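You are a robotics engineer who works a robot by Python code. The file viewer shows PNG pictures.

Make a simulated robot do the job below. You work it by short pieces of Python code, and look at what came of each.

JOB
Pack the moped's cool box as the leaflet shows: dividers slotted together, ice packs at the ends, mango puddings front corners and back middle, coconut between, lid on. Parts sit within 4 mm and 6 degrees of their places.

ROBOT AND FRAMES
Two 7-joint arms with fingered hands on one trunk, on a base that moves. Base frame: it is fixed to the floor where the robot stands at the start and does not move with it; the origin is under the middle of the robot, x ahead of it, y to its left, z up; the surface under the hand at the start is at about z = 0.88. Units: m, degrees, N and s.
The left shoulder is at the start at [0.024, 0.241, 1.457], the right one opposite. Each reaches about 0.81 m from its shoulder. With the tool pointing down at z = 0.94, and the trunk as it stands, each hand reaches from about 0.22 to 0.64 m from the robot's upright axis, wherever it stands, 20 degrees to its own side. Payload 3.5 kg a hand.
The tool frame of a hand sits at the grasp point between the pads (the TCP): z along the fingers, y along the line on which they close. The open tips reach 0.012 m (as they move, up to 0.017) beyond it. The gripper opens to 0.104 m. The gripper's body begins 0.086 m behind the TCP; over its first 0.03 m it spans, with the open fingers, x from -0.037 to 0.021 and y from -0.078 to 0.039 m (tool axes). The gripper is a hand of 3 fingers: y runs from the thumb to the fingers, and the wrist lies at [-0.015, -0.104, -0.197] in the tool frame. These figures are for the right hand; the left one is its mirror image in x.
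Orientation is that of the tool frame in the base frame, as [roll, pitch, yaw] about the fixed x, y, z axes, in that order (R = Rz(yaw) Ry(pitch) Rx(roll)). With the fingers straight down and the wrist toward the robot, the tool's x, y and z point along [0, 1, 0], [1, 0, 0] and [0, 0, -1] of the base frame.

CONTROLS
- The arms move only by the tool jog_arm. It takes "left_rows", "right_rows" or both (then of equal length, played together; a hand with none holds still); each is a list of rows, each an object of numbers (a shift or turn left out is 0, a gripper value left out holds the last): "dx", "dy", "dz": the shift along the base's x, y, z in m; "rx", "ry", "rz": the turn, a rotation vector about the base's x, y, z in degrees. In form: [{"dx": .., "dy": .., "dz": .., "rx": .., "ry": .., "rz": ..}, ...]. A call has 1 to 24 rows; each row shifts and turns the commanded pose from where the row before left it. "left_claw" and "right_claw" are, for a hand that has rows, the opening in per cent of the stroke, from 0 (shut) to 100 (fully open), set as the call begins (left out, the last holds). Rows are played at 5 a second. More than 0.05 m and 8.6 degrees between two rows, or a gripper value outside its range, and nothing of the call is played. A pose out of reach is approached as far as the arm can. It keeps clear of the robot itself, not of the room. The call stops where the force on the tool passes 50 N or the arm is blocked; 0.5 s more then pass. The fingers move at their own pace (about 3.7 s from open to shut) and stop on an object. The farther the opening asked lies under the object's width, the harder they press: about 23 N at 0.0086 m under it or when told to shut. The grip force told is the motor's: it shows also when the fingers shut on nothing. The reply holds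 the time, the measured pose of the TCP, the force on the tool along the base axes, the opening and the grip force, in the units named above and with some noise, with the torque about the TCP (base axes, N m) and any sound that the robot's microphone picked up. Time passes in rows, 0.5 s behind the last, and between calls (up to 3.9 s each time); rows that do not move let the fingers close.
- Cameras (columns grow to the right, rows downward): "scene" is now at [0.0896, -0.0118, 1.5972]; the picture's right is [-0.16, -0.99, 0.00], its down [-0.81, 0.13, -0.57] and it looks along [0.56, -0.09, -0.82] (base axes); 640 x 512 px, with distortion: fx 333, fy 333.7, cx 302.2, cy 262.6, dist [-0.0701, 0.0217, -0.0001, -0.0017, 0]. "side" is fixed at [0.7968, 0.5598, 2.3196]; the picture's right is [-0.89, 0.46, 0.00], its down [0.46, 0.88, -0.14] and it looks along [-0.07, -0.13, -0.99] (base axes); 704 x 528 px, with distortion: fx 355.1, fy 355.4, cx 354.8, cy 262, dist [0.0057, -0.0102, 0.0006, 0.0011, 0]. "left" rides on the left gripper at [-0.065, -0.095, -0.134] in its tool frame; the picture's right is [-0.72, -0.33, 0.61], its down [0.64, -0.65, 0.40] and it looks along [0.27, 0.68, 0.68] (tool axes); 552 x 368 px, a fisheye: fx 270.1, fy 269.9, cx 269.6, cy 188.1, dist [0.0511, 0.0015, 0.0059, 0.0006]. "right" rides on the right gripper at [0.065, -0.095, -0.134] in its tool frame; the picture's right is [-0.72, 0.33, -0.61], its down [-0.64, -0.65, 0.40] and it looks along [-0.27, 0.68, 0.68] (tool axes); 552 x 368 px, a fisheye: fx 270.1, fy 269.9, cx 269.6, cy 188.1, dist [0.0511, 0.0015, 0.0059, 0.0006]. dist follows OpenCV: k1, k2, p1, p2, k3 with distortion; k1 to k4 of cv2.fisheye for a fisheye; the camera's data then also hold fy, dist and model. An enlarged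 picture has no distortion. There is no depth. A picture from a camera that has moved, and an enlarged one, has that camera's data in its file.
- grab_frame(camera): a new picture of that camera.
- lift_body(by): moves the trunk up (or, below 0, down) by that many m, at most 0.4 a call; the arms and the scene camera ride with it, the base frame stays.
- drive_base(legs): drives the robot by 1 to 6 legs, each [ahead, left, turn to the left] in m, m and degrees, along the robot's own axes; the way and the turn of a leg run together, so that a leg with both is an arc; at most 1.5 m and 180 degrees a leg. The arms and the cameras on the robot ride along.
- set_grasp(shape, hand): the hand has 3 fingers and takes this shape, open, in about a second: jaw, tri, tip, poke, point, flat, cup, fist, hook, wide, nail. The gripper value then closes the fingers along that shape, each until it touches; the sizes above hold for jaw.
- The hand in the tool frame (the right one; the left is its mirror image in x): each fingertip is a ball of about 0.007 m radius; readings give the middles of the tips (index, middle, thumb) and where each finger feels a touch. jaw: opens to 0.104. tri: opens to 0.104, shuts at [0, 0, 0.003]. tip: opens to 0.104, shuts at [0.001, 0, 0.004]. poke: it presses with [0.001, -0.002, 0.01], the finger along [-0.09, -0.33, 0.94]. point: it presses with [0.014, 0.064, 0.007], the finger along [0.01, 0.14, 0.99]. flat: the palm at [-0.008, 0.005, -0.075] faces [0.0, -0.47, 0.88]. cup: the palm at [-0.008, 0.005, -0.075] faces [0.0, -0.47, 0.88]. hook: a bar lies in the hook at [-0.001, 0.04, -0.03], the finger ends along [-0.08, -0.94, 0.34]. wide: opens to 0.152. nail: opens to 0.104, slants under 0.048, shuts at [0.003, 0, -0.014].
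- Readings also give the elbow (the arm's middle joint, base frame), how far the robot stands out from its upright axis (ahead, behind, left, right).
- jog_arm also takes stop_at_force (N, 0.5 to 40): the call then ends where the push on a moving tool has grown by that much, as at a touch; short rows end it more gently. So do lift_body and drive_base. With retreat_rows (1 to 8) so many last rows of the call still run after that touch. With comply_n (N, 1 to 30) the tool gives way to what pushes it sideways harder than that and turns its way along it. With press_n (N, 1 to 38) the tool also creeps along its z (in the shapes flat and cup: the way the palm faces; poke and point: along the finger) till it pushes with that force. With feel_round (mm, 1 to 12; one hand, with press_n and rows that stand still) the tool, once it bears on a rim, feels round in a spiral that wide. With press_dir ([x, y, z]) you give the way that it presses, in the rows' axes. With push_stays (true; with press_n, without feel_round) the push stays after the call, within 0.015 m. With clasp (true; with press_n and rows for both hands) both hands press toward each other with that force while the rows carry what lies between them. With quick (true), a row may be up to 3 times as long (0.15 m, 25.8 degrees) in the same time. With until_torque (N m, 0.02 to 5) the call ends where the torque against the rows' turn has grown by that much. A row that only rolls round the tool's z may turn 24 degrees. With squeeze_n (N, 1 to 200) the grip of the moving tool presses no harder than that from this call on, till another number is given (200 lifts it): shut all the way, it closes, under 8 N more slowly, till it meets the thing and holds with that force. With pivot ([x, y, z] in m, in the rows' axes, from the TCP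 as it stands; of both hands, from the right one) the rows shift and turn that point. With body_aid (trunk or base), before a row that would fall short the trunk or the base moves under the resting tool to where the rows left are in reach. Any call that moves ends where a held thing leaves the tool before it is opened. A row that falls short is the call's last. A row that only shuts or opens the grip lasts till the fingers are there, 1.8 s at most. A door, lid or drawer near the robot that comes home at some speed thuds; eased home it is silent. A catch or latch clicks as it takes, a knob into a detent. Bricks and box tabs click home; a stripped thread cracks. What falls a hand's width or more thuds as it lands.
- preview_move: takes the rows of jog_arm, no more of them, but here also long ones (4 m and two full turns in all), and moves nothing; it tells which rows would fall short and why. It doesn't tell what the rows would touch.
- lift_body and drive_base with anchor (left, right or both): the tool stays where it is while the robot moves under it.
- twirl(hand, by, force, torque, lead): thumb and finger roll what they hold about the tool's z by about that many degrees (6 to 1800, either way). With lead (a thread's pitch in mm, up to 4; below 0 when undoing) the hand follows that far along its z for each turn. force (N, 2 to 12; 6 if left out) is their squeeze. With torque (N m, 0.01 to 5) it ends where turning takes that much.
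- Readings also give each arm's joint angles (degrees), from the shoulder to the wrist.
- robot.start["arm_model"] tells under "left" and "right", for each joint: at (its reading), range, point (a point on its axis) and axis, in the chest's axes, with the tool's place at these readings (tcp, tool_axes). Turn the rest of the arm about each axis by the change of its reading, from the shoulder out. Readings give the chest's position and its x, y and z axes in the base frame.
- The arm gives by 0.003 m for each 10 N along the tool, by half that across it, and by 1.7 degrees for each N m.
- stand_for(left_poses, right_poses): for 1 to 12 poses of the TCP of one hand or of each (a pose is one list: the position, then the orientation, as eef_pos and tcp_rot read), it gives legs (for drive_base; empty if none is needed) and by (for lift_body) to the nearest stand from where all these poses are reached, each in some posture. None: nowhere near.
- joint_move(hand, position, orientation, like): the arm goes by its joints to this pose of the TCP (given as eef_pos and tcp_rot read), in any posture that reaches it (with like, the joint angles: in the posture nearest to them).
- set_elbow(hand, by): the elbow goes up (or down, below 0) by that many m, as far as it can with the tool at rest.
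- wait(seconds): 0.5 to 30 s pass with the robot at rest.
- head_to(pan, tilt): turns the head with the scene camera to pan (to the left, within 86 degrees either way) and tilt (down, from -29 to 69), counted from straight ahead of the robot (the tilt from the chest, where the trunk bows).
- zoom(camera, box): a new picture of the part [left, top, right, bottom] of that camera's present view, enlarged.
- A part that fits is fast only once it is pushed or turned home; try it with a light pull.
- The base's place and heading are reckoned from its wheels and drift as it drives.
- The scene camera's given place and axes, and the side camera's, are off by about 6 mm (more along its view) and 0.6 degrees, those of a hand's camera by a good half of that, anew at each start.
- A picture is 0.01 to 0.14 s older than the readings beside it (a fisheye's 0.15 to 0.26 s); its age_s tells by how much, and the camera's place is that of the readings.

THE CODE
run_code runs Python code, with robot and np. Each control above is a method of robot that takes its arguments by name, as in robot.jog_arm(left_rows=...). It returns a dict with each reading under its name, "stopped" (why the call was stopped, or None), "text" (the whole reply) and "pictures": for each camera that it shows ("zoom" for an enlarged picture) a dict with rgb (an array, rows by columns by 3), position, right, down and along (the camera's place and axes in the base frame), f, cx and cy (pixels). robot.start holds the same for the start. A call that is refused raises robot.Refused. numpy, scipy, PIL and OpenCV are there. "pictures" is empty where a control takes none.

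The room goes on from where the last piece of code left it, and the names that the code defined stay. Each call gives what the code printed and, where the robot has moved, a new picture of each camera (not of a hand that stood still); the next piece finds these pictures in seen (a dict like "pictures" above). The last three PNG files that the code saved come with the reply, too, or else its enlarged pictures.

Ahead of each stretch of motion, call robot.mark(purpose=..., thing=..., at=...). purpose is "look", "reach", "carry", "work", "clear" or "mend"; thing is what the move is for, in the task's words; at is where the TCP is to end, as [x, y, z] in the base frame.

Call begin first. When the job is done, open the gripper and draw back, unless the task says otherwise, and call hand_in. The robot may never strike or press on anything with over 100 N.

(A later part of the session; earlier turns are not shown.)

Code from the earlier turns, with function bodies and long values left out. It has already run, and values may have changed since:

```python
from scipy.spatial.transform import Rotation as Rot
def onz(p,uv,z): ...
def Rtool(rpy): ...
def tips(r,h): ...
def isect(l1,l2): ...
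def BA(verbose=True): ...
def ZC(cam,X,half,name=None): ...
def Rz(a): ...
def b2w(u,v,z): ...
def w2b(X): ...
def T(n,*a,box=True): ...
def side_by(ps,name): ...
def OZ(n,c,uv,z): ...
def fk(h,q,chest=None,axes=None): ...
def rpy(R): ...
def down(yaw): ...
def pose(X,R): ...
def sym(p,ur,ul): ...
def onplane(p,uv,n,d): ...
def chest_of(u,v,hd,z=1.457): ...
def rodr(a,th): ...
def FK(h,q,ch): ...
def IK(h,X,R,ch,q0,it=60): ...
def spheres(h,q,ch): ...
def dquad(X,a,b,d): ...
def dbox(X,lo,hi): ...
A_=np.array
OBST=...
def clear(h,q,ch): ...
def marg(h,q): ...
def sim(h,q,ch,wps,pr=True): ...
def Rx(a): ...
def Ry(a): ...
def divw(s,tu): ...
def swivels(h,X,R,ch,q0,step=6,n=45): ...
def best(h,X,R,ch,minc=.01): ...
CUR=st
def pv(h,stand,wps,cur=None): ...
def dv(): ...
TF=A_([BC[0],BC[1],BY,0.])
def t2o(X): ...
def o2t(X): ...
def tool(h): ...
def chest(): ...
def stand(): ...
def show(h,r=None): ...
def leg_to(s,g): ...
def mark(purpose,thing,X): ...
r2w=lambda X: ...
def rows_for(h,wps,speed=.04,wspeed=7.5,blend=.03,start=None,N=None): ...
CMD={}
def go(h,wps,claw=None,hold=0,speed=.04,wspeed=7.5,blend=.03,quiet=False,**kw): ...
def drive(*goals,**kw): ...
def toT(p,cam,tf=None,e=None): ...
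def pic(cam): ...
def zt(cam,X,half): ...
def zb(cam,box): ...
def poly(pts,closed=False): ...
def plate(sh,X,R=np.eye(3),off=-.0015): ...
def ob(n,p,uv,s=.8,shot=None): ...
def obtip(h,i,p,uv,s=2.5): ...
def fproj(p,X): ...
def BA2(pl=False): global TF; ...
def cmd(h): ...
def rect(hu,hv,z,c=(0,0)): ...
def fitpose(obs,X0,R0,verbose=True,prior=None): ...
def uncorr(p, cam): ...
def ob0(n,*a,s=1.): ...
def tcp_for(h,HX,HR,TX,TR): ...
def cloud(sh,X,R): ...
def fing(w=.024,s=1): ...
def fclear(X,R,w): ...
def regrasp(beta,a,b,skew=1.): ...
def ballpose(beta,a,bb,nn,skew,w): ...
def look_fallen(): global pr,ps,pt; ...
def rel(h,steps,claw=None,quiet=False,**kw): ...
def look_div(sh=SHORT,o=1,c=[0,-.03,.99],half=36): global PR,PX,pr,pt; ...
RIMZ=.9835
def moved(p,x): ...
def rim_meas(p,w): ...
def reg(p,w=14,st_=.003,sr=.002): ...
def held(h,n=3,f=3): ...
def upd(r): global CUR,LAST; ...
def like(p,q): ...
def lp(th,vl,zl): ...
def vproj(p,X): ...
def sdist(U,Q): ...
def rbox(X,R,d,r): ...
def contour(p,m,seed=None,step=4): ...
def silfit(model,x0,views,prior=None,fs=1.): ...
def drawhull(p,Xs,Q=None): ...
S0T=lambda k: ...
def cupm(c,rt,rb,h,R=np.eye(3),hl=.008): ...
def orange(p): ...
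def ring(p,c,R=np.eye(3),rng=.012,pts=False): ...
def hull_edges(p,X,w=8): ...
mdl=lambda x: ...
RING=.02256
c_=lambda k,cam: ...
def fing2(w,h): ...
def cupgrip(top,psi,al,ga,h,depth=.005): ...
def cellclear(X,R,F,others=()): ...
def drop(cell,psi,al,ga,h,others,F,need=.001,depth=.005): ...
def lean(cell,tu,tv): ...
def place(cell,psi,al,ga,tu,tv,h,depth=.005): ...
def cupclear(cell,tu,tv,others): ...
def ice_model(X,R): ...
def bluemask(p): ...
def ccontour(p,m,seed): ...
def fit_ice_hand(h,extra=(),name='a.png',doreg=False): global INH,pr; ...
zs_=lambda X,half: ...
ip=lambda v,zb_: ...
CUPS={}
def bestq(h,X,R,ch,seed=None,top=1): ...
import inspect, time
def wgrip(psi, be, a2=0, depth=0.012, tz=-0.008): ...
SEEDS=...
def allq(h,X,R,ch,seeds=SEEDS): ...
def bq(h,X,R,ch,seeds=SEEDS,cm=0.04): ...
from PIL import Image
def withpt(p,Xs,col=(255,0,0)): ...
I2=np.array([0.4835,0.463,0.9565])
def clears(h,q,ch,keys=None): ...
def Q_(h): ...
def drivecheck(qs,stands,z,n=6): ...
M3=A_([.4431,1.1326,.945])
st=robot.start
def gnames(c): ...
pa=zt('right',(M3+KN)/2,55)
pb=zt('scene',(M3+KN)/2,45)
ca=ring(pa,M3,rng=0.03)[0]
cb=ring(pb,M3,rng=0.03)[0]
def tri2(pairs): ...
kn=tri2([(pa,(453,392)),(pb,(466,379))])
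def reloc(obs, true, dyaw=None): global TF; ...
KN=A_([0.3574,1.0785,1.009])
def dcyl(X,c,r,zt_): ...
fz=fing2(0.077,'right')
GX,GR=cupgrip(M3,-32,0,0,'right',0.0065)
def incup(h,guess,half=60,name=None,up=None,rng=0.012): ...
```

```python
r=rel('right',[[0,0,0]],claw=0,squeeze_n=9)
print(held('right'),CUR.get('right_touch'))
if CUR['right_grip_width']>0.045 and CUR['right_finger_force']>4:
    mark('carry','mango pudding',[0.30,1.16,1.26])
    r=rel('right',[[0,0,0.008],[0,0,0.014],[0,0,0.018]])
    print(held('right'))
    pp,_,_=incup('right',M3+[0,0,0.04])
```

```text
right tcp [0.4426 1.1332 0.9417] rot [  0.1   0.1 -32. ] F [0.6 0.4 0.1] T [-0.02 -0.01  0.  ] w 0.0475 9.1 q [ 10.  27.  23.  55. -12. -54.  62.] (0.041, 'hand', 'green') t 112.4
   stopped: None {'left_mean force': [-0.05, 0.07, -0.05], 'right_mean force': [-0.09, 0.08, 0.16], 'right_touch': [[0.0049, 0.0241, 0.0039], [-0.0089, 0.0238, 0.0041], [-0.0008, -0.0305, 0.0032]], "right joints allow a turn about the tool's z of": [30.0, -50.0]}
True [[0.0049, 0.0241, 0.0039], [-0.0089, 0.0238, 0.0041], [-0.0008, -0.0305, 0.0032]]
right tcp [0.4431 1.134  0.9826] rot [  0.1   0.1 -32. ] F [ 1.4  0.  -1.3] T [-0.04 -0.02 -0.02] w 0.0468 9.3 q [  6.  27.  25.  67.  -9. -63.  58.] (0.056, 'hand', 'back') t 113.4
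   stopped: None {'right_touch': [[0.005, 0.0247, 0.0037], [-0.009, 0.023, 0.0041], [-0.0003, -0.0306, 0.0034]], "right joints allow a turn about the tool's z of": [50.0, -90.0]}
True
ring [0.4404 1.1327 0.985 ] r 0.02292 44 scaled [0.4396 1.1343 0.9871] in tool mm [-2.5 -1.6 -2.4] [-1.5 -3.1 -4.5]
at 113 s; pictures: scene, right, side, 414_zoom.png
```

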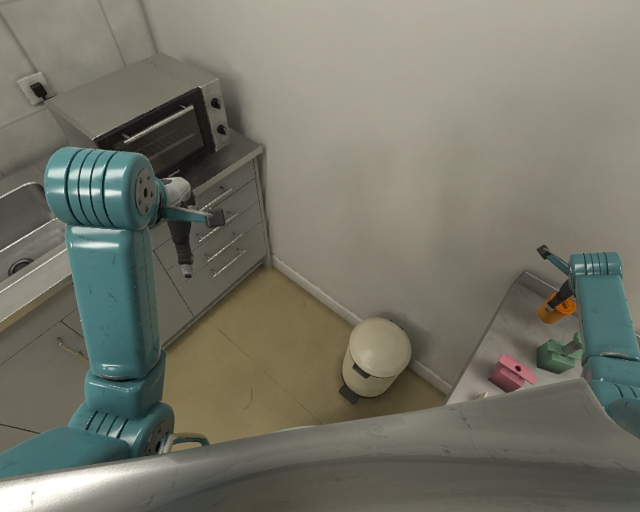

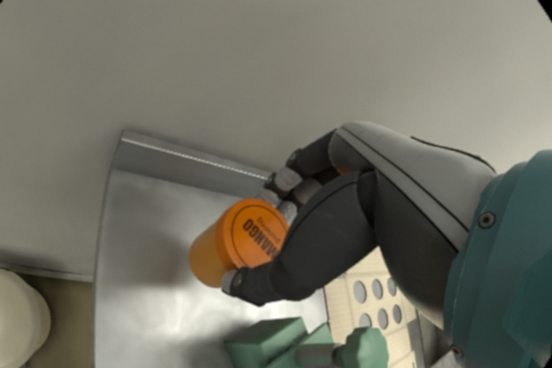

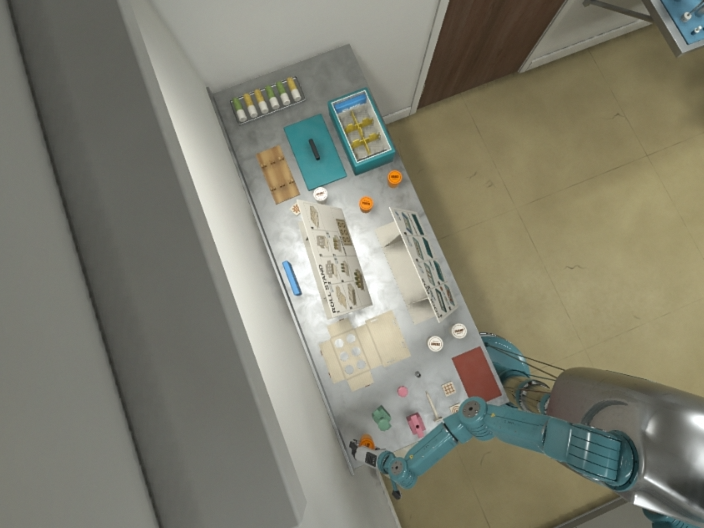

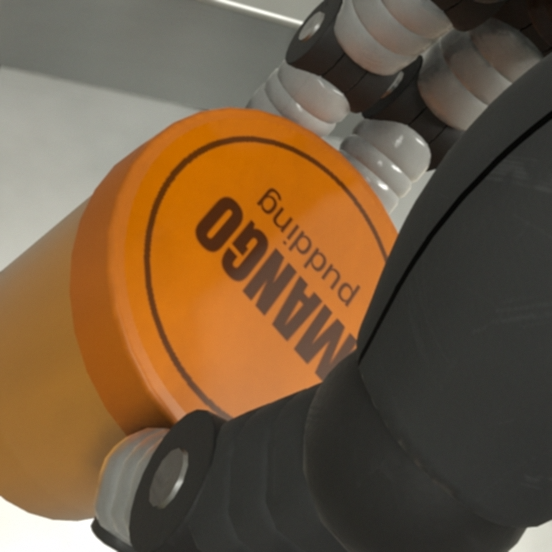

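```python
def brel(xyz,yaw,s=None):
    s=stand() if s is None else s
    return A_([s[0],s[1],0])+Rz(s[2])@A_(xyz),down(s[2]+yaw)
XC,RC=brel([0.45,-0.20,1.24],0)
X0_,R0_=tool('right')
o=sim('right',Q_('right'),chest(),[('up',X0_+[-0.02,0.015,0.10],down(-25)),('carry',XC,RC)])
print(XC)
SB=(-0.272,0.54,-80)
PATHB=[(-0.40,1.07,0),(-0.39,0.76,-50),SB]
drivecheck({'right':o[0],'left':Q_('left')},[stand()[:3]]+PATHB,stand()[3],12)
PATHB=[(-0.48,0.95,-25),SB]
drivecheck({'right':o[0],'left':Q_('left')},[stand()[:3]]+PATHB,stand()[3],12)
```

```text
up [ -1.  29.  29.  93.  -1. -81.  49.] err 0.000 marg 34.0 (0.063, 'hand', 'back') elbow [0.07 1.07 1.23]
  carry [  28.   17.  -18.  123.   14. -108.   25.] err 0.000 marg 7.0 (0.094, 'hand', 'back') elbow [0.1  1.23 1.24]
[0.1749 1.5139 1.24  ]
[ -0.223  -0.157 -49.816] end [-0.4   1.07  0.  ] umax -0.268 {'right': (0.094, 'elbow', 'cool'), 'left': (0.303, 'elbow', 'table')}
[  0.145  -0.286 -50.   ] end [ -0.39   0.76 -50.  ] umax -0.361 {'right': (0.147, 'hand', 'cool'), 'left': (0.11, 'elbow', 'cool')}
[  0.252   0.014 -30.   ] end [ -0.272   0.54  -80.   ] umax -0.272 {'right': (0.336, 'hand', 'cool'), 'left': (0.045, 'elbow', 'cool')}
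[ -0.303  -0.318 -74.816] end [ -0.48   0.95 -25.  ] umax -0.266 {'right': (0.07, 'elbow', 'cool'), 'left': (0.184, 'hand', 'cool')}
[  0.47   -0.088 -55.   ] end [ -0.272   0.54  -80.   ] umax -0.272 {'right': (0.236, 'hand', 'cool'), 'left': (0.036, 'elbow', 'cool')}
at 113 s; pictures: none, as the robot has not moved
```

```python
mark('carry','mango pudding',XC)
r=go('right',[(X0_+[-0.02,0.015,0.10],down(-18)),(XC,RC)],speed=0.04,wspeed=7,blend=0.06)
X_,R_=tool('right')
pp,_,_=incup('right',X_+R_@A_([-0.0018,-0.0028,-0.004]))
PATHB=[(-0.48,0.95,-33),(-0.274,0.54,-80)]
drivecheck({'right':Q_('right'),'left':Q_('left')},[stand()[:3]]+PATHB,stand()[3],12)
```

```text
right tcp [0.1745 1.5125 1.2394] rot [-0.3 -0.2 50. ] F [-0.   0.3 -1. ] T [ 0.04 -0.02  0.04] w 0.0467 9.2 q [  28.   19.  -19.  123.   14. -107.   26.] (0.239, 'elbow', 'pink') t 117.1
   stopped: None {'right_touch': [[0.0046, 0.0238, 0.0044], [-0.0086, 0.0232, 0.0034], [-0.0005, -0.0315, 0.0036]], "right joints allow a turn about the tool's z of": [20.0, -220.0]}
ring [0.174  1.51   1.2434] r 0.02275 44 scaled [0.1731 1.5097 1.2445] in tool mm [-1.2 -2.3 -4. ] [-0.7 -3.1 -5.1]
[ -0.285  -0.344 -82.816] end [ -0.48   0.95 -33.  ] umax -0.264 {'right': (0.071, 'elbow', 'cool'), 'left': (0.174, 'hand', 'cool')}
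[  0.469  -0.056 -47.   ] end [ -0.274   0.54  -80.   ] umax -0.274 {'right': (0.28, 'hand', 'cool'), 'left': (0.042, 'elbow', 'cool')}
at 117 s; pictures: scene, right, side, 418_zoom.png
```

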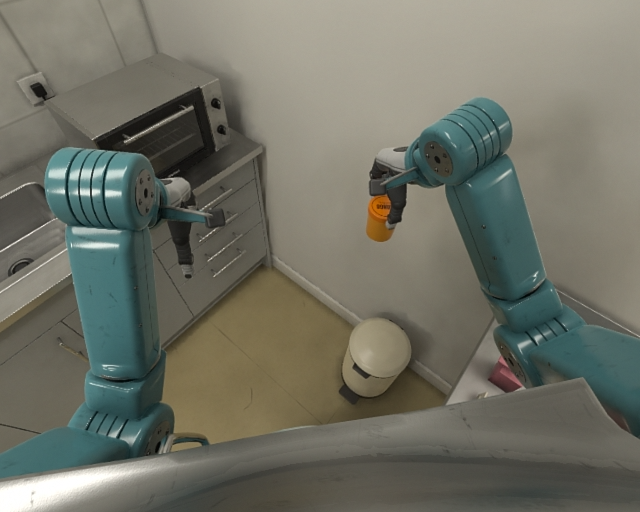

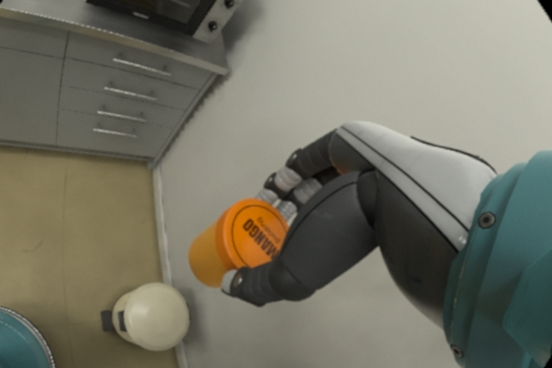

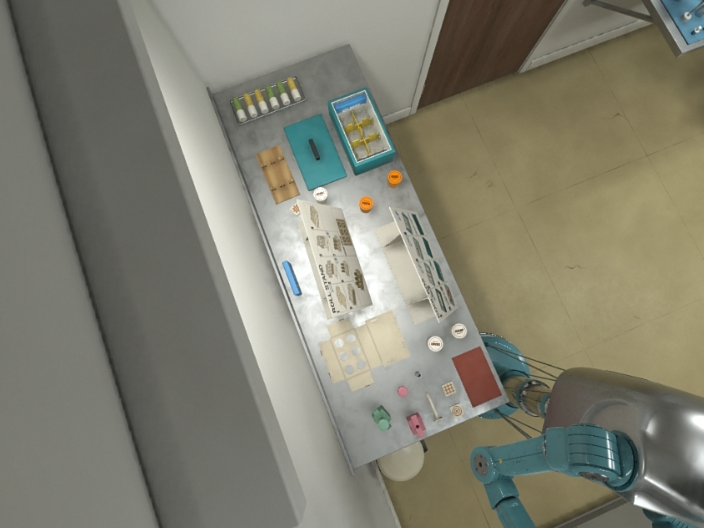

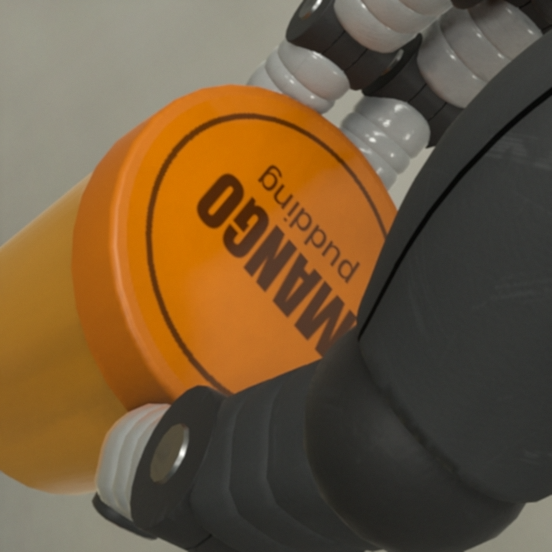

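```python
mark('reach','ice pack',I2)
r=drive(list(PATHB[0]),list(PATHB[1]))
print(held('right'))
X_,R_=tool('right')
pp,_,_=incup('right',X_+R_@A_([-0.0018,-0.0028,-0.004]))
```

```text
drive [[-0.285, -0.344, -82.816], [0.469, -0.056, -47.0]] None [ -0.2646   0.5496 -78.6841   1.4867] {'right_touch': [[0.0045, 0.024, 0.0044], [-0.0089, 0.023, 0.004], [-0.0001, -0.0311, 0.0033]], 'cut short': 'leg 1'}
True
ring [-0.3719  0.0688  1.243 ] r 0.02305 44 scaled [-0.371   0.0711  1.2458] in tool mm [-0.1  0.6 -4. ] [ 1.3 -1.5 -6.8]
at 124 s; pictures: scene, right, left, side, 422_zoom.png
```

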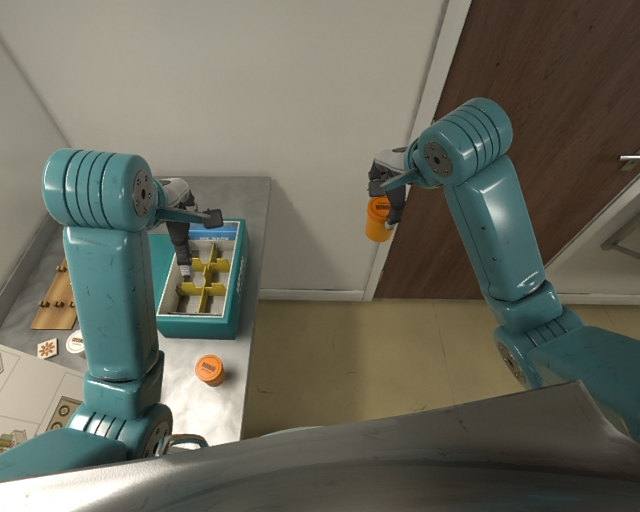

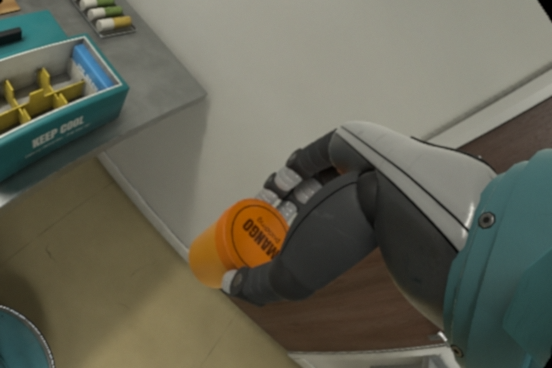

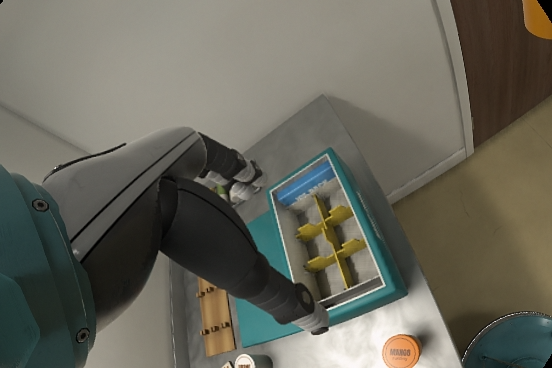

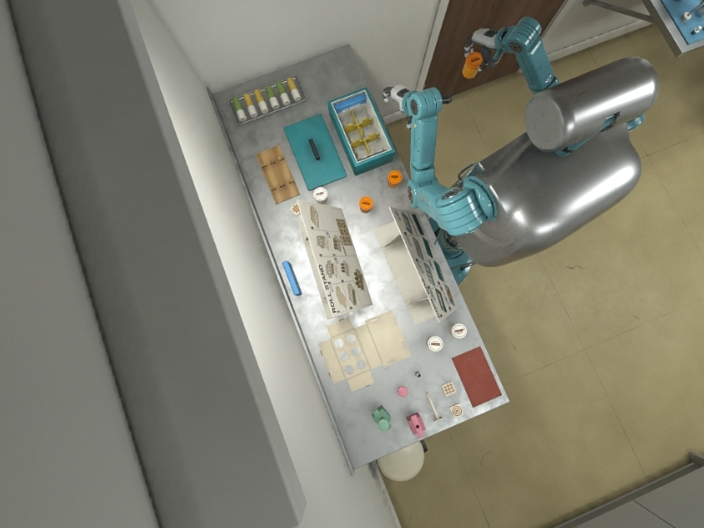

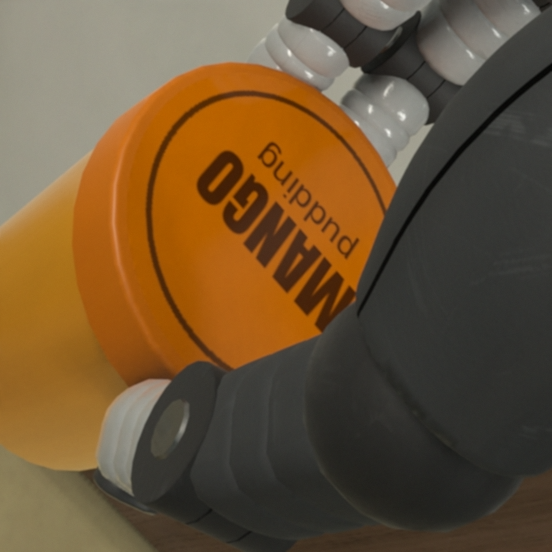

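```python
print(r['text'])
rr=robot.grab_frame(camera='scene');print([k for k in rr.keys()])
print(rr['text'][:1500])
```

```text
time_s: 123.9
left_eef_pos: [0.3767, 0.0495, 1.247]
left_tcp_rot: [180.0, 0.0, 5.6]
left_force: [-0.3, 0.6, -0.3]
left_wrist_torque: [-0.01, 0.01, 0.0]
left_grip_width: 0.1037
left_finger_force: 0.2
left_shape: jaw
left_fingertips: [[-0.0062, 0.0582, 0.0024], [0.0114, 0.0591, 0.0033], [0.0009, -0.059, 0.0023]]
left_joint angles: [22.7, -7.0, -18.9, 125.3, -12.2, -112.9, 12.0]
left_elbow: [0.426, 0.3203, 1.2214]
right_eef_pos: [0.065, -0.0049, 1.239]
right_tcp_rot: [179.8, 0.2, 5.5]
right_force: [0.1, 0.2, -1.6]
right_wrist_torque: [0.01, 0.0, -0.01]
right_grip_width: 0.0467
right_finger_force: 8.9
right_shape: jaw
right_fingertips: [[0.0058, 0.0273, 0.0036], [-0.0106, 0.0284, 0.0044], [0.0005, -0.037, 0.003]]
right_touch: [[0.0045, 0.024, 0.0044], [-0.0089, 0.023, 0.004], [-0.0001, -0.0311, 0.0033]]
right_joint angles: [27.6, 18.7, -18.6, 123.3, 14.6, -106.8, 26.4]
right_elbow: [-0.0904, 0.2517, 1.2425]
trunk travel left (down, up): [-0.581, 0.173]
robot x, y, heading: [0.2188, 0.4625, -84.3]
stands out: [0.512, 0.24, 0.3, 0.394]
chest position: [0.2177, 0.458, 1.4867]
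chest axes: [[0.0969, -0.9953, -0.0073], [0.9953, 0.0969, -0.0002], [0.0009, -0.0073, 1.0]]
head pan, tilt: [-9.1, 55.3]
cut short: leg 1
['stopped', 'text', 'taken', 'pictures']
taken
at 124 s; pictures: none, as the robot has not moved
```

```python
def camtool(h):
    # tool pose (odometry frame) from a fresh hand picture
    pp=robot.grab_frame(camera=h)['pictures'][h]; s_=1 if h=='right' else -1
    return A_(pp['position']),A_([pp['right'],pp['down'],pp['along']])
for h_ in ('left','right'):
    cp,cR=camtool(h_); Rt=Rtool(CUR[h_+'_tcp_rot']); print(h_,Rt.T@(cp-A_(CUR[h_+'_eef_pos'])),np.round(cR@Rt,4).tolist())
    p0=robot.start['pictures'][h_]; Rt=Rtool(st[h_+'_tcp_rot']); print('   start',Rt.T@(A_(p0['position'])-A_(st[h_+'_eef_pos'])),np.round(A_([p0['right'],p0['down'],p0['along']])@Rt,4).tolist())
pa=zt('left',A_([0,0,0.98]),110);pb=zt('scene',A_([0,0,0.98]),75)
pc=zt('left',CUPS['m1'],40);pd=zt('scene',CUPS['m1'],40)
print(ring(pc,CUPS['m1'],rng=0.04),ring(pd,CUPS['m1'],rng=0.04))
CORN=[A_([a_*0.0747,b_*0.1388,RIMZ]) for a_,b_ in ((-1,1),(-1,-1),(1,-1),(1,1))]
Image.fromarray(withpt(pa,CORN)).save('a.png');Image.fromarray(withpt(pb,CORN)).save('b.png')
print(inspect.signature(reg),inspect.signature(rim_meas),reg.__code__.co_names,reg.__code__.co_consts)
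```

```text
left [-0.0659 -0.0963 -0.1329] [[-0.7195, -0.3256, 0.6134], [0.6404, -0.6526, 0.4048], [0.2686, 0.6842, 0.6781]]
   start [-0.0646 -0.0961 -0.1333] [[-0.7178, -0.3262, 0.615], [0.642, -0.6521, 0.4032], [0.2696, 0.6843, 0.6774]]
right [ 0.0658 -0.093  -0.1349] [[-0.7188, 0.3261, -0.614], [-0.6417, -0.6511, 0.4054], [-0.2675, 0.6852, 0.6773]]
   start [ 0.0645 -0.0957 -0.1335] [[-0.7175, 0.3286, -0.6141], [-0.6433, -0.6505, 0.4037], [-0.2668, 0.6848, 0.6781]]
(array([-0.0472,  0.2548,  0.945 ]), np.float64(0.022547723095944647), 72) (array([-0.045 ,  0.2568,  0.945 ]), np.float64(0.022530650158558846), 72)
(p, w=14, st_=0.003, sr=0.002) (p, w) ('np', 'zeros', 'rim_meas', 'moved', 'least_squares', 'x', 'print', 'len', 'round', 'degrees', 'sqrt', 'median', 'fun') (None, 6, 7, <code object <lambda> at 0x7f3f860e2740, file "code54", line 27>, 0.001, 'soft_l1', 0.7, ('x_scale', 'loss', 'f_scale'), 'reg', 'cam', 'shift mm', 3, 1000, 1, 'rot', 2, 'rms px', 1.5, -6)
at 124 s; pictures: a.png, b.png
```

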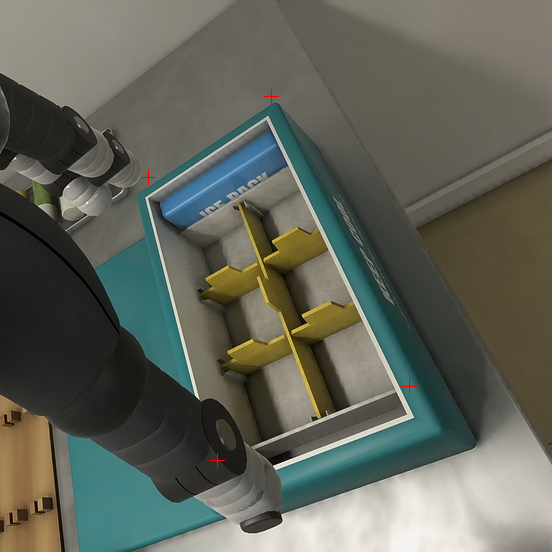

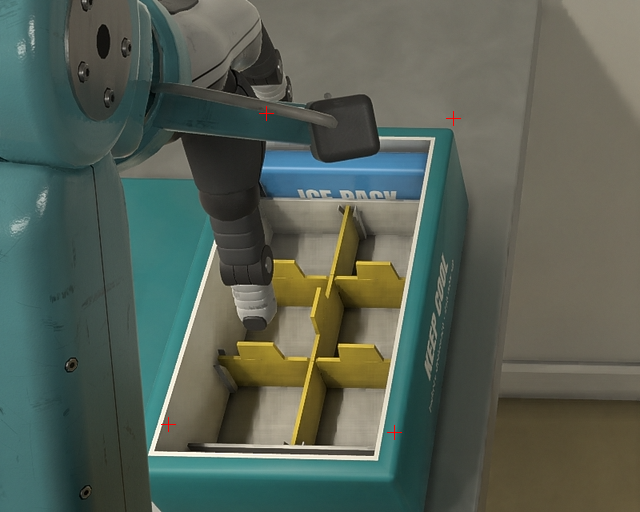

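```python
obs_=[onz(pa,(413,416),RIMZ),onz(pa,(270,115),RIMZ),onz(pa,(146,197),RIMZ),onz(pb,(378,461),RIMZ),onz(pb,(435,137),RIMZ),onz(pb,(149,455),RIMZ)]
reloc(obs_,[CORN[0],CORN[1],CORN[2],CORN[0],CORN[1],CORN[3]])
pa=zt('left',A_([0,0,0.98]),110);pb=zt('scene',A_([0,0,0.98]),75)
mm=rim_meas(pa,10);print(type(mm),[np.shape(k) for k in mm][:5],len(mm));print(mm[0] if len(mm)>10 else [k[:2] for k in mm])
reg(pa);reg(pb)
for k_ in ('m1','c1'):
    for cam in ('left','scene'):
        try: print(k_,cam,CUPS[k_],ring(zt(cam,CUPS[k_],30),CUPS[k_]))
        except Exception as ex: print(k_,cam,'ERR',ex)
Image.fromarray(withpt(pa,CORN)).save('a.png');Image.fromarray(withpt(pb,CORN)).save('b.png')
```

```text
TF [ 0.4284 -0.1104 -5.6159  0.    ] -> [ 0.4379 -0.0907 -4.9586  0.    ] res mm [[-0.4, -2.9], [-1.0, -0.2], [-1.7, 0.6], [1.1, 1.1], [2.1, 0.6], [-0.1, 0.8]] stand [ -0.2661   0.5322 -79.3414   1.4867]
Traceback (most recent call last):
  File "code105", line 4, in <module>
    mm=rim_meas(pa,10);print(type(mm),[np.shape(k) for k in mm][:5],len(mm));print(mm[0] if len(mm)>10 else [k[:2] for k in mm])
                                       ~~~~~~~~^^^
ValueError: setting an array element with a sequence. The requested array has an inhomogeneous shape after 1 dimensions. The detected shape was (3,) + inhomogeneous part.
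at 124 s; pictures: 436_zoom.png, 438_zoom.png
```

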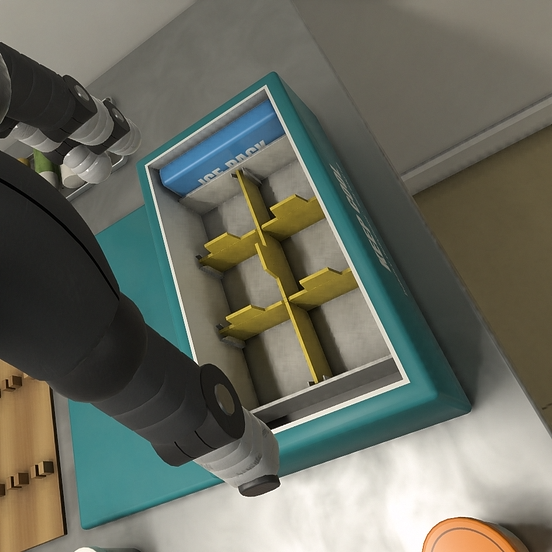

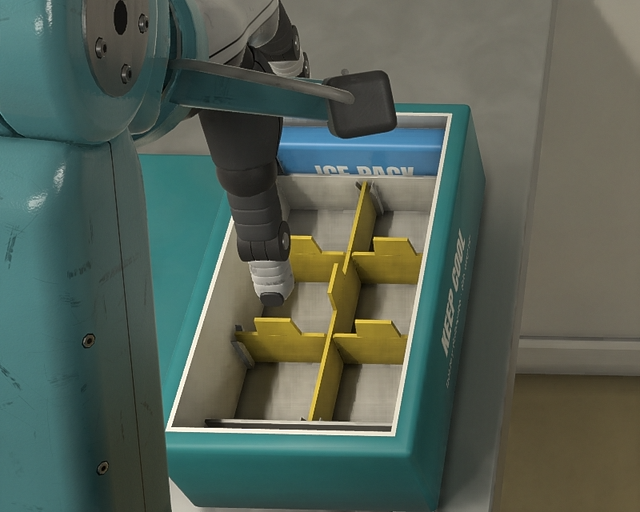

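```python
print(len(mm),mm[0])
reg(pa);reg(pb)
for k_ in ('m1','c1'):
    for cam in ('left','scene'):
        try: print(k_,cam,CUPS[k_],ring(zt(cam,CUPS[k_],30),CUPS[k_]))
        except Exception as ex: print(k_,cam,'ERR',ex)
S_=stand()
for z_ in (1.37,1.39,1.41):
  for be in (9,10,11):
    X,R=wgrip(-90,be); chg=chest_of(S_[0],S_[1],S_[2],z_)
    b=bq('left',X,R,chg,SEEDS[:1]); print(z_,be,X,b,clears('left',A_(b[3]),chg,['roll','back']))
print(chest(),chest_of(*S_))
```

```text
137 (array([0.0747, 0.0636, 0.9835]), array([192.4438, 356.3383]), array([-0.971 ,  0.2391]))
reg left 137 shift mm [-0.5  1.8  1.6] rot [ 0.1  -0.08 -0.12] rms px 0.23
reg scene 122 shift mm [-1.8  0.4  1.2] rot [ 0.   -0.07 -0.14] rms px 0.1
m1 left [-0.0521  0.2373  0.945 ] (array([-0.0521,  0.2349,  0.945 ]), np.float64(0.022550438139093923), 72)
m1 scene [-0.0521  0.2373  0.945 ] (array([-0.0498,  0.2367,  0.945 ]), np.float64(0.022506321378505147), 72)
c1 left [0.2538 0.1895 0.945 ] (array([0.2526, 0.1885, 0.945 ]), np.float64(0.02244976677050177), 64)
c1 scene [0.2538 0.1895 0.945 ] (array([0.2555, 0.19  , 0.945 ]), np.float64(0.02248816483591061), 44)
1.37 9 [0.4848 0.463  0.9366] (2.13, 28.0, (0.017, 'wrist', 'back'), [-38.0, 87.0, -29.0, 53.0, 25.0, 38.0, 53.0]) {'back': (0.016, 'wrist'), 'roll': (0.021, 'fore')}
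1.37 10 [0.4849 0.463  0.9366] (2.27, 53.0, (0.019, 'wrist', 'back'), [21.0, 89.0, -92.0, 55.0, 35.0, 38.0, 47.0]) {'back': (0.019, 'wrist'), 'roll': (0.022, 'fore')}
1.37 11 [0.485  0.463  0.9366] (2.33, 54.0, (0.02, 'fore', 'roll'), [20.0, 90.0, -92.0, 56.0, 36.0, 37.0, 45.0]) {'back': (0.019, 'wrist'), 'roll': (0.023, 'fore')}
1.39 9 [0.4848 0.463  0.9366] (2.2, 42.0, (0.018, 'wrist', 'back'), [-24.0, 82.0, -36.0, 48.0, 14.0, 38.0, 58.0]) {'back': (0.015, 'wrist'), 'roll': (0.022, 'fore')}
1.39 10 [0.4849 0.463  0.9366] (2.33, 48.0, (0.02, 'fore', 'roll'), [-13.0, 84.0, -54.0, 50.0, 26.0, 38.0, 51.0]) {'back': (0.02, 'wrist'), 'roll': (0.019, 'fore')}
1.39 11 [0.485  0.463  0.9366] (2.33, 40.0, (0.02, 'fore', 'roll'), [31.0, 85.0, -107.0, 51.0, 41.0, 39.0, 43.0]) {'back': (0.021, 'wrist'), 'roll': (0.019, 'fore')}
1.41 9 [0.4848 0.463  0.9366] (2.13, 40.0, (0.017, 'wrist', 'back'), [2.0, 79.0, -68.0, 42.0, 24.0, 41.0, 53.0]) {'back': (0.017, 'wrist'), 'roll': (0.019, 'fore')}
1.41 10 [0.4849 0.463  0.9366] (2.27, 42.0, (0.019, 'wrist', 'back'), [17.0, 80.0, -92.0, 44.0, 37.0, 41.0, 47.0]) {'back': (0.021, 'wrist'), 'roll': (0.017, 'fore')}
1.41 11 [0.485  0.463  0.9366] (2.27, 43.0, (0.019, 'fore', 'roll'), [26.0, 81.0, -103.0, 45.0, 44.0, 41.0, 43.0]) {'back': (0.017, 'wrist'), 'roll': (0.024, 'fore')}
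(array([-0.2668,  0.5276,  1.4867]), array([[ 0.1826, -0.9832, -0.0073],
       [ 0.9832,  0.1826, -0.0002],
       [ 0.0015, -0.0072,  1.    ]])) (array([-0.2613,  0.528 ,  1.4867]), array([[ 0.1849, -0.9827, -0.0117],
       [ 0.9827,  0.185 ,  0.    ],
       [ 0.0022, -0.0115,  0.9999]]))
at 124 s; pictures: 442_zoom.png, 444_zoom.png, 446_zoom.png
```

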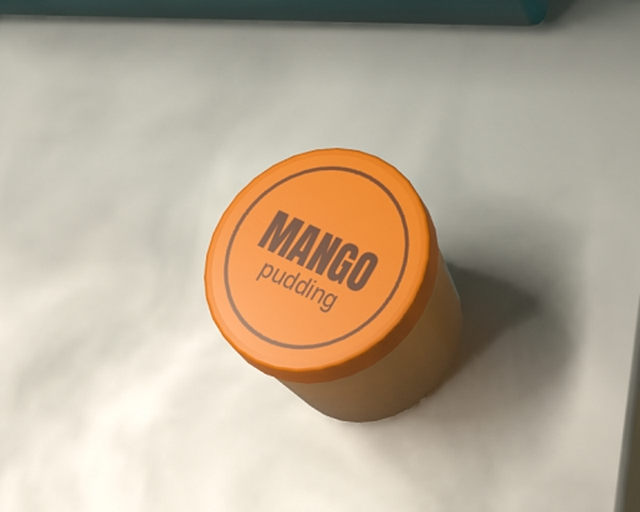

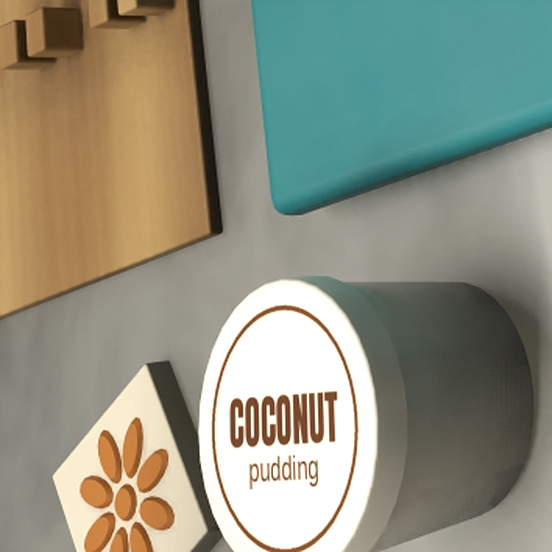

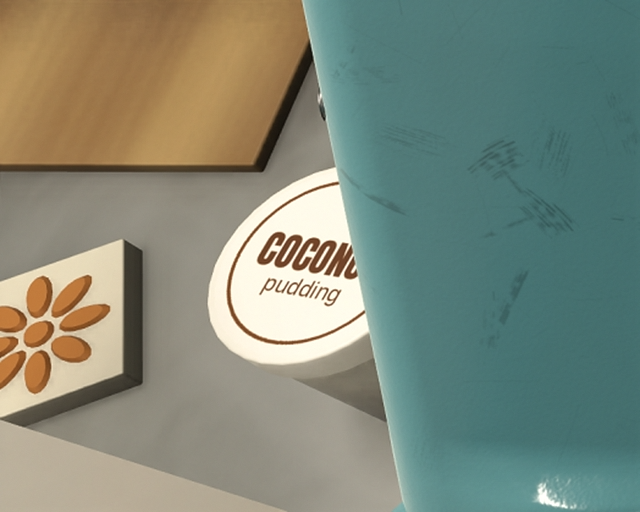

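```python
def widefing(h):
    s_=1 if h=='right' else -1;P_=[]
    for a_,b_ in [((0,-0.045,-0.07),(0,-0.075,-0.045)),((0,-0.075,-0.045),(0,-0.083,-0.016))]:
        P_+=list(np.linspace(a_,b_,4))
    for x_ in (0.012,-0.016):
        for a_,b_ in [((x_*s_,0.03,-0.082),(x_*s_,0.072,-0.06)),((x_*s_,0.072,-0.06),(x_*s_,0.083,-0.016))]:
            P_+=list(np.linspace(a_,b_,4))
    return A_(P_),np.full(len(P_),0.011)
def jsim(h,q0,q1,ch,extra=None,n=20,pr_=True):
    w=(9,);x0=FK(h,A_(q0),ch)[0];x1=FK(h,A_(q1),ch)[0]
    for t in np.linspace(0,1,n+1):
        q=A_(q0)*(1-t)+A_(q1)*t;X,R,pts,_=FK(h,q,ch);c=clear(h,q,ch);cf=(9,)
        if extra is not None:
            W=extra[0]@R.T+X;cf=min((round(float((f(W)-extra[1]).min()),3),'fing',k) for k,f in OBST.items())
        d=x1-x0;dev=np.linalg.norm(np.cross(X-x0,d))/np.linalg.norm(d)
        if pr_: print('%.2f'%t,np.round(X,3),'tilt %.0f'%np.degrees(np.arccos(-R[2,2])),'dev %.2f'%dev,'elbow',np.round(pts[3],2),c,cf)
        w=min(w,c,cf)
    return w
GX,GR=wgrip(-90,10.5)
ch=chest();chg=(ch[0]-[0,0,0.09],ch[1])
qg,e_=IK('left',GX,GR,chg,A_([15,83,-88,48,36,40,47.]));print(qg,e_,clears('left',qg,chg,['roll','back','cool']))
for hz,du in ((1.10,-0.01),(1.16,-0.02),(1.20,-0.02)):
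    HXv=A_([GX[0]+du,GX[1],hz]);qh,e_=IK('left',HXv,GR,ch,qg);print(hz,np.round(qh),e_,jsim('left',Q_('left'),qh,ch,widefing('left'),pr_=(hz==1.16)))
```

```text
[ 14.8874  82.5087 -88.3278  45.6499  35.3604  40.5294  47.4983] 7.397422512728167e-06 {'back': (0.02, 'wrist'), 'cool': (0.168, 'upper'), 'roll': (0.018, 'fore')}
1.1 [ 16.  99. -86.  66.  34.  35.  48.] 3.6778217269088835e-05 (-0.032, 'hand', 'roll')
code107:16: RuntimeWarning: invalid value encountered in arccos
  if pr_: print('%.2f'%t,np.round(X,3),'tilt %.0f'%np.degrees(np.arccos(-R[2,2])),'dev %.2f'%dev,'elbow',np.round(pts[3],2),c,cf)
0.00 [-0.074  0.135  1.246] tilt nan dev 0.00 elbow [-0.05  0.41  1.22] (0.043, 'elbow', 'cool') (0.241, 'fing', 'cool')
0.05 [-0.063  0.116  1.233] tilt 6 dev 0.03 elbow [-0.02  0.41  1.22] (0.025, 'elbow', 'cool') (0.238, 'fing', 'cool')
0.10 [-0.052  0.101  1.217] tilt 10 dev 0.05 elbow [0.01 0.42 1.22] (0.015, 'elbow', 'cool') (0.229, 'fing', 'box')
0.15 [-0.042  0.089  1.198] tilt 14 dev 0.07 elbow [0.04 0.43 1.22] (0.01, 'elbow', 'cool') (0.205, 'fing', 'box')
0.20 [-0.031  0.082  1.177] tilt 17 dev 0.10 elbow [0.07 0.44 1.22] (0.001, 'elbow', 'cool') (0.181, 'fing', 'box')
0.25 [-0.018  0.079  1.153] tilt 19 dev 0.12 elbow [0.09 0.45 1.23] (0.003, 'elbow', 'cool') (0.156, 'fing', 'box')
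0.30 [-0.003  0.081  1.127] tilt 20 dev 0.14 elbow [0.12 0.46 1.24] (0.018, 'elbow', 'cool') (0.13, 'fing', 'box')
0.35 [0.016 0.088 1.101] tilt 20 dev 0.16 elbow [0.14 0.47 1.25] (0.04, 'elbow', 'cool') (0.106, 'fing', 'box')
0.40 [0.039 0.1   1.075] tilt 20 dev 0.18 elbow [0.17 0.49 1.26] (0.066, 'elbow', 'cool') (0.085, 'fing', 'box')
0.45 [0.066 0.117 1.051] tilt 19 dev 0.20 elbow [0.19 0.5  1.28] (0.073, 'fore', 'cool') (0.073, 'fing', 'box')
0.50 [0.096 0.137 1.029] tilt 18 dev 0.21 elbow [0.21 0.51 1.3 ] (0.074, 'fore', 'cool') (0.056, 'fing', 'box')
0.55 [0.131 0.162 1.013] tilt 16 dev 0.22 elbow [0.22 0.52 1.32] (0.067, 'cam', 'cool') (0.037, 'fing', 'box')
0.60 [0.168 0.19  1.001] tilt 15 dev 0.23 elbow [0.24 0.54 1.34] (0.06, 'cam', 'cool') (0.044, 'fing', 'box')
0.65 [0.207 0.221 0.995] tilt 13 dev 0.22 elbow [0.25 0.55 1.36] (0.055, 'hand', 'roll') (0.021, 'fing', 'roll')
0.70 [0.248 0.254 0.997] tilt 12 dev 0.21 elbow [0.26 0.56 1.39] (0.023, 'hand', 'roll') (-0.009, 'fing', 'roll')
0.75 [0.289 0.289 1.005] tilt 11 dev 0.19 elbow [0.27 0.57 1.42] (-0.005, 'hand', 'roll') (-0.012, 'fing', 'roll')
0.80 [0.329 0.324 1.022] tilt 10 dev 0.17 elbow [0.27 0.58 1.45] (-0.022, 'hand', 'roll') (-0.012, 'fing', 'roll')
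0.85 [0.368 0.36  1.045] tilt 10 dev 0.14 elbow [0.27 0.6  1.47] (-0.023, 'hand', 'roll') (-0.011, 'fing', 'roll')
0.90 [0.404 0.395 1.077] tilt 10 dev 0.10 elbow [0.27 0.6  1.5 ] (0.014, 'hand', 'roll') (0.013, 'fing', 'roll')
0.95 [0.437 0.43  1.115] tilt 10 dev 0.05 elbow [0.27 0.61 1.53] (0.056, 'hand', 'roll') (0.052, 'fing', 'roll')
1.00 [0.465 0.463 1.16 ] tilt 10 dev 0.00 elbow [0.26 0.62 1.56] (0.041, 'wrist', 'back') (0.047, 'fing', 'back')
1.16 [ 15. 110. -83.  78.  32.  34.  51.] 1.3309365963180398e-05 (-0.023, 'hand', 'roll')
1.2 [ 14. 116. -81.  81.  29.  35.  55.] 1.1273941176250037e-06 (-0.021, 'hand', 'roll')
at 124 s; pictures: none, as the robot has not moved
```

```python
from scipy.optimize import minimize
q0=Q_('left');WF=widefing('left')
def jstats(h,q0,q1,ch,extra,n=12,keys=('cool','roll','back','box')):
    x0=FK(h,q0,ch)[0];x1=FK(h,q1,ch)[0];d=x1-x0;cs=[];dev=0;zmin=9;L=0;Xp=x0;tl=0
    for t in np.linspace(0,1,n+1)[1:]:
        q=q0*(1-t)+q1*t;X,R,pts,_=FK(h,q,ch);S=spheres(h,q,ch)
        W=np.vstack([A_([s[1] for s in S]),extra[0]@R.T+X]);r_=np.r_[[s[2] for s in S],extra[1]]
        cs.append(min((OBST[k](W)-r_).min() for k in keys))
        dev=max(dev,np.linalg.norm(np.cross(X-x0,d))/np.linalg.norm(d));zmin=min(zmin,X[2]);L+=np.linalg.norm(X-Xp);Xp=X
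        tl=max(tl,np.degrees(np.arccos(np.clip(-R[2,2],-1,1))))
    return min(cs),dev,min(x0[2],x1[2])-zmin,L,tl
HXv=A_([0.46,0.45,1.20]);qh,e_=IK('left',HXv,GR,ch,qg)
def cost(q):
    c,dev,sag,L,tl=jstats('left',q0,q,ch,WF)
    X,R,pts,_=FK('left',q,ch);ang=np.degrees(np.linalg.norm(Rot.from_matrix(GR@R.T).as_rotvec()))
    return 30*max(0,0.035-c)+10*max(0,dev-0.15)+20*max(0,sag-0.03)+L+np.linalg.norm(X-HXv)+ang*0.004+0.05*max(0,25-q[5])+0.05*max(0,12-marg('left',q))+10*max(0,1.21-X[2])+0.001*np.abs(q-qh).max()
t0=time.time();sols=[]
for s0 in ([60,100,-110,80,10,30,70],[80,90,-110,70,0,30,80],[45,120,-90,80,20,30,60],[90,70,-90,60,0,30,60]):
    o=minimize(cost,A_(s0,float),method='Nelder-Mead',options=dict(maxfev=500,initial_simplex=np.vstack([s0,A_(s0)+15*np.eye(7)])))
    X,R,_,_=FK('left',o.x,ch);sols.append(o.x)
    print(round(o.fun,3),np.round(o.x),np.round(jstats('left',q0,o.x,ch,WF),3),X,np.degrees(np.linalg.norm(Rot.from_matrix(GR@R.T).as_rotvec())),time.time()-t0)
```

```text
1.169 [  88.   90. -123.   93.   41.   25.   34.] [ 0.035  0.125  0.021  0.596 39.129] [0.2743 0.1696 1.21  ] 40.60264721409104 2.9518649578094482
1.165 [  89.   98. -126.  101.   51.   25.    8.] [ 0.034  0.107  0.024  0.591 41.851] [0.2771 0.2048 1.2106] 43.192875506772815 5.909447908401489
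1.275 [  79.   97. -104.  114.   13.   26.   61.] [ 0.031  0.15  -0.032  0.455 50.154] [0.1326 0.197  1.288 ] 55.498498930197066 8.856328248977661
1.309 [ 61.  51. -76.  73.  -8.  25.  97.] [ 0.035  0.15  -0.006  0.382 50.702] [ 0.0477 -0.0183  1.2524] 58.94017423250697 11.823536396026611
at 124 s; pictures: none, as the robot has not moved
```

```python
def csim(h,q,ch,wps,extra=None,pr_=True,keys=('cool','roll','back','box')):
    X0,R0=FK(h,q,ch)[:2];w=9
    for X1,R1 in wps:
        rv=Rot.from_matrix(R1@R0.T).as_rotvec();n=int(max(np.linalg.norm(X1-X0)/0.02,np.linalg.norm(rv)/0.07,1))+1
        for i in range(1,n+1):
            X=X0+(X1-X0)*i/n;R=Rot.from_rotvec(rv*i/n).as_matrix()@R0;q,e=IK(h,X,R,ch,q);c=clears(h,q,ch,keys)
            cf=min((round(float((OBST[k](extra[0]@R.T+X)-extra[1]).min()),3),k) for k in keys) if extra is not None else (9,)
            w=min(w,cf[0],min(v[0] for v in c.values()))
            if pr_ and (i%2==0 or i==n): print(np.round(X,3),np.round(q).astype(int),'e %.3f'%e,{k:v for k,v in c.items() if v[0]<0.08},cf)
        X0,R0=X1,R1
    return q,w
qm=A_([88,93,-123,96,42,28,28.]);print(jstats('left',q0,qm,ch,WF,24),FK('left',qm,ch)[0])
q1,w=csim('left',qm,ch,[(A_([0.44,0.33,1.20]),Ry(-12)@down(-90)@Rx(8)),(A_([0.482,0.463,1.09]),GR)],WF)
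print('lowered')
q2,w=csim('left',q1,chg,[(GX+[0,0,0.03],GR),(GX,GR)],WF)
```

```text
(np.float64(0.03452065305178506), np.float64(0.12085777341617147), np.float64(0.024943659452776767), np.float64(0.5904615558825492), np.float64(40.893441973132575)) [0.2678 0.1798 1.2211]
[0.292 0.201 1.218] [  85   97 -116   97   24   21   46] e 0.000 {} (0.037, 'roll')
[0.317 0.223 1.215] [  74   99 -104   97    3   17   68] e 0.000 {} (0.036, 'roll')
[0.342 0.244 1.212] [ 59 101 -89  96 -15  16  89] e 0.000 {} (0.042, 'roll')
[0.366 0.266 1.209] [ 45 103 -75  95 -30  17 106] e 0.000 {} (0.053, 'roll')
[0.391 0.287 1.206] [ 32 104 -65  92 -42  20 120] e 0.000 {} (0.068, 'roll')
[0.415 0.309 1.203] [ 23 105 -56  89 -51  23 131] e 0.000 {} (0.079, 'roll')
[0.44 0.33 1.2 ] [ 15 105 -50  85 -59  28 139] e 0.000 {'back': (0.07, 'wrist')} (0.07, 'back')
[0.449 0.36  1.176] [ 24 104 -64  83 -45  24 123] e 0.000 {'back': (0.062, 'wrist')} (0.061, 'back')
[0.459 0.389 1.151] [ 36 103 -80  79 -30  23 104] e 0.000 {'back': (0.055, 'wrist')} (0.052, 'back')
[0.468 0.419 1.127] [ 48 102 -97  74 -12  25  85] e 0.000 {'back': (0.046, 'hand')} (0.044, 'back')
[0.477 0.448 1.102] [  58   99 -114   66    6   30   66] e 0.000 {'back': (0.033, 'wrist'), 'roll': (0.062, 'cam')} (0.035, 'back')
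[0.482 0.463 1.09 ] [  62   97 -123   62   16   34   58] e 0.000 {'back': (0.026, 'wrist'), 'roll': (0.05, 'cam')} (0.03, 'back')
lowered
[0.485 0.463 0.967] [  62   89 -135   54   37   39   47] e 0.000 {'back': (0.02, 'wrist'), 'roll': (0.024, 'cam')} (0.027, 'back')
[0.485 0.463 0.937] [  51   80 -139   46   55   45   41] e 0.000 {'back': (0.019, 'wrist'), 'roll': (0.019, 'fore')} (0.027, 'back')
at 124 s; pictures: none, as the robot has not moved
```

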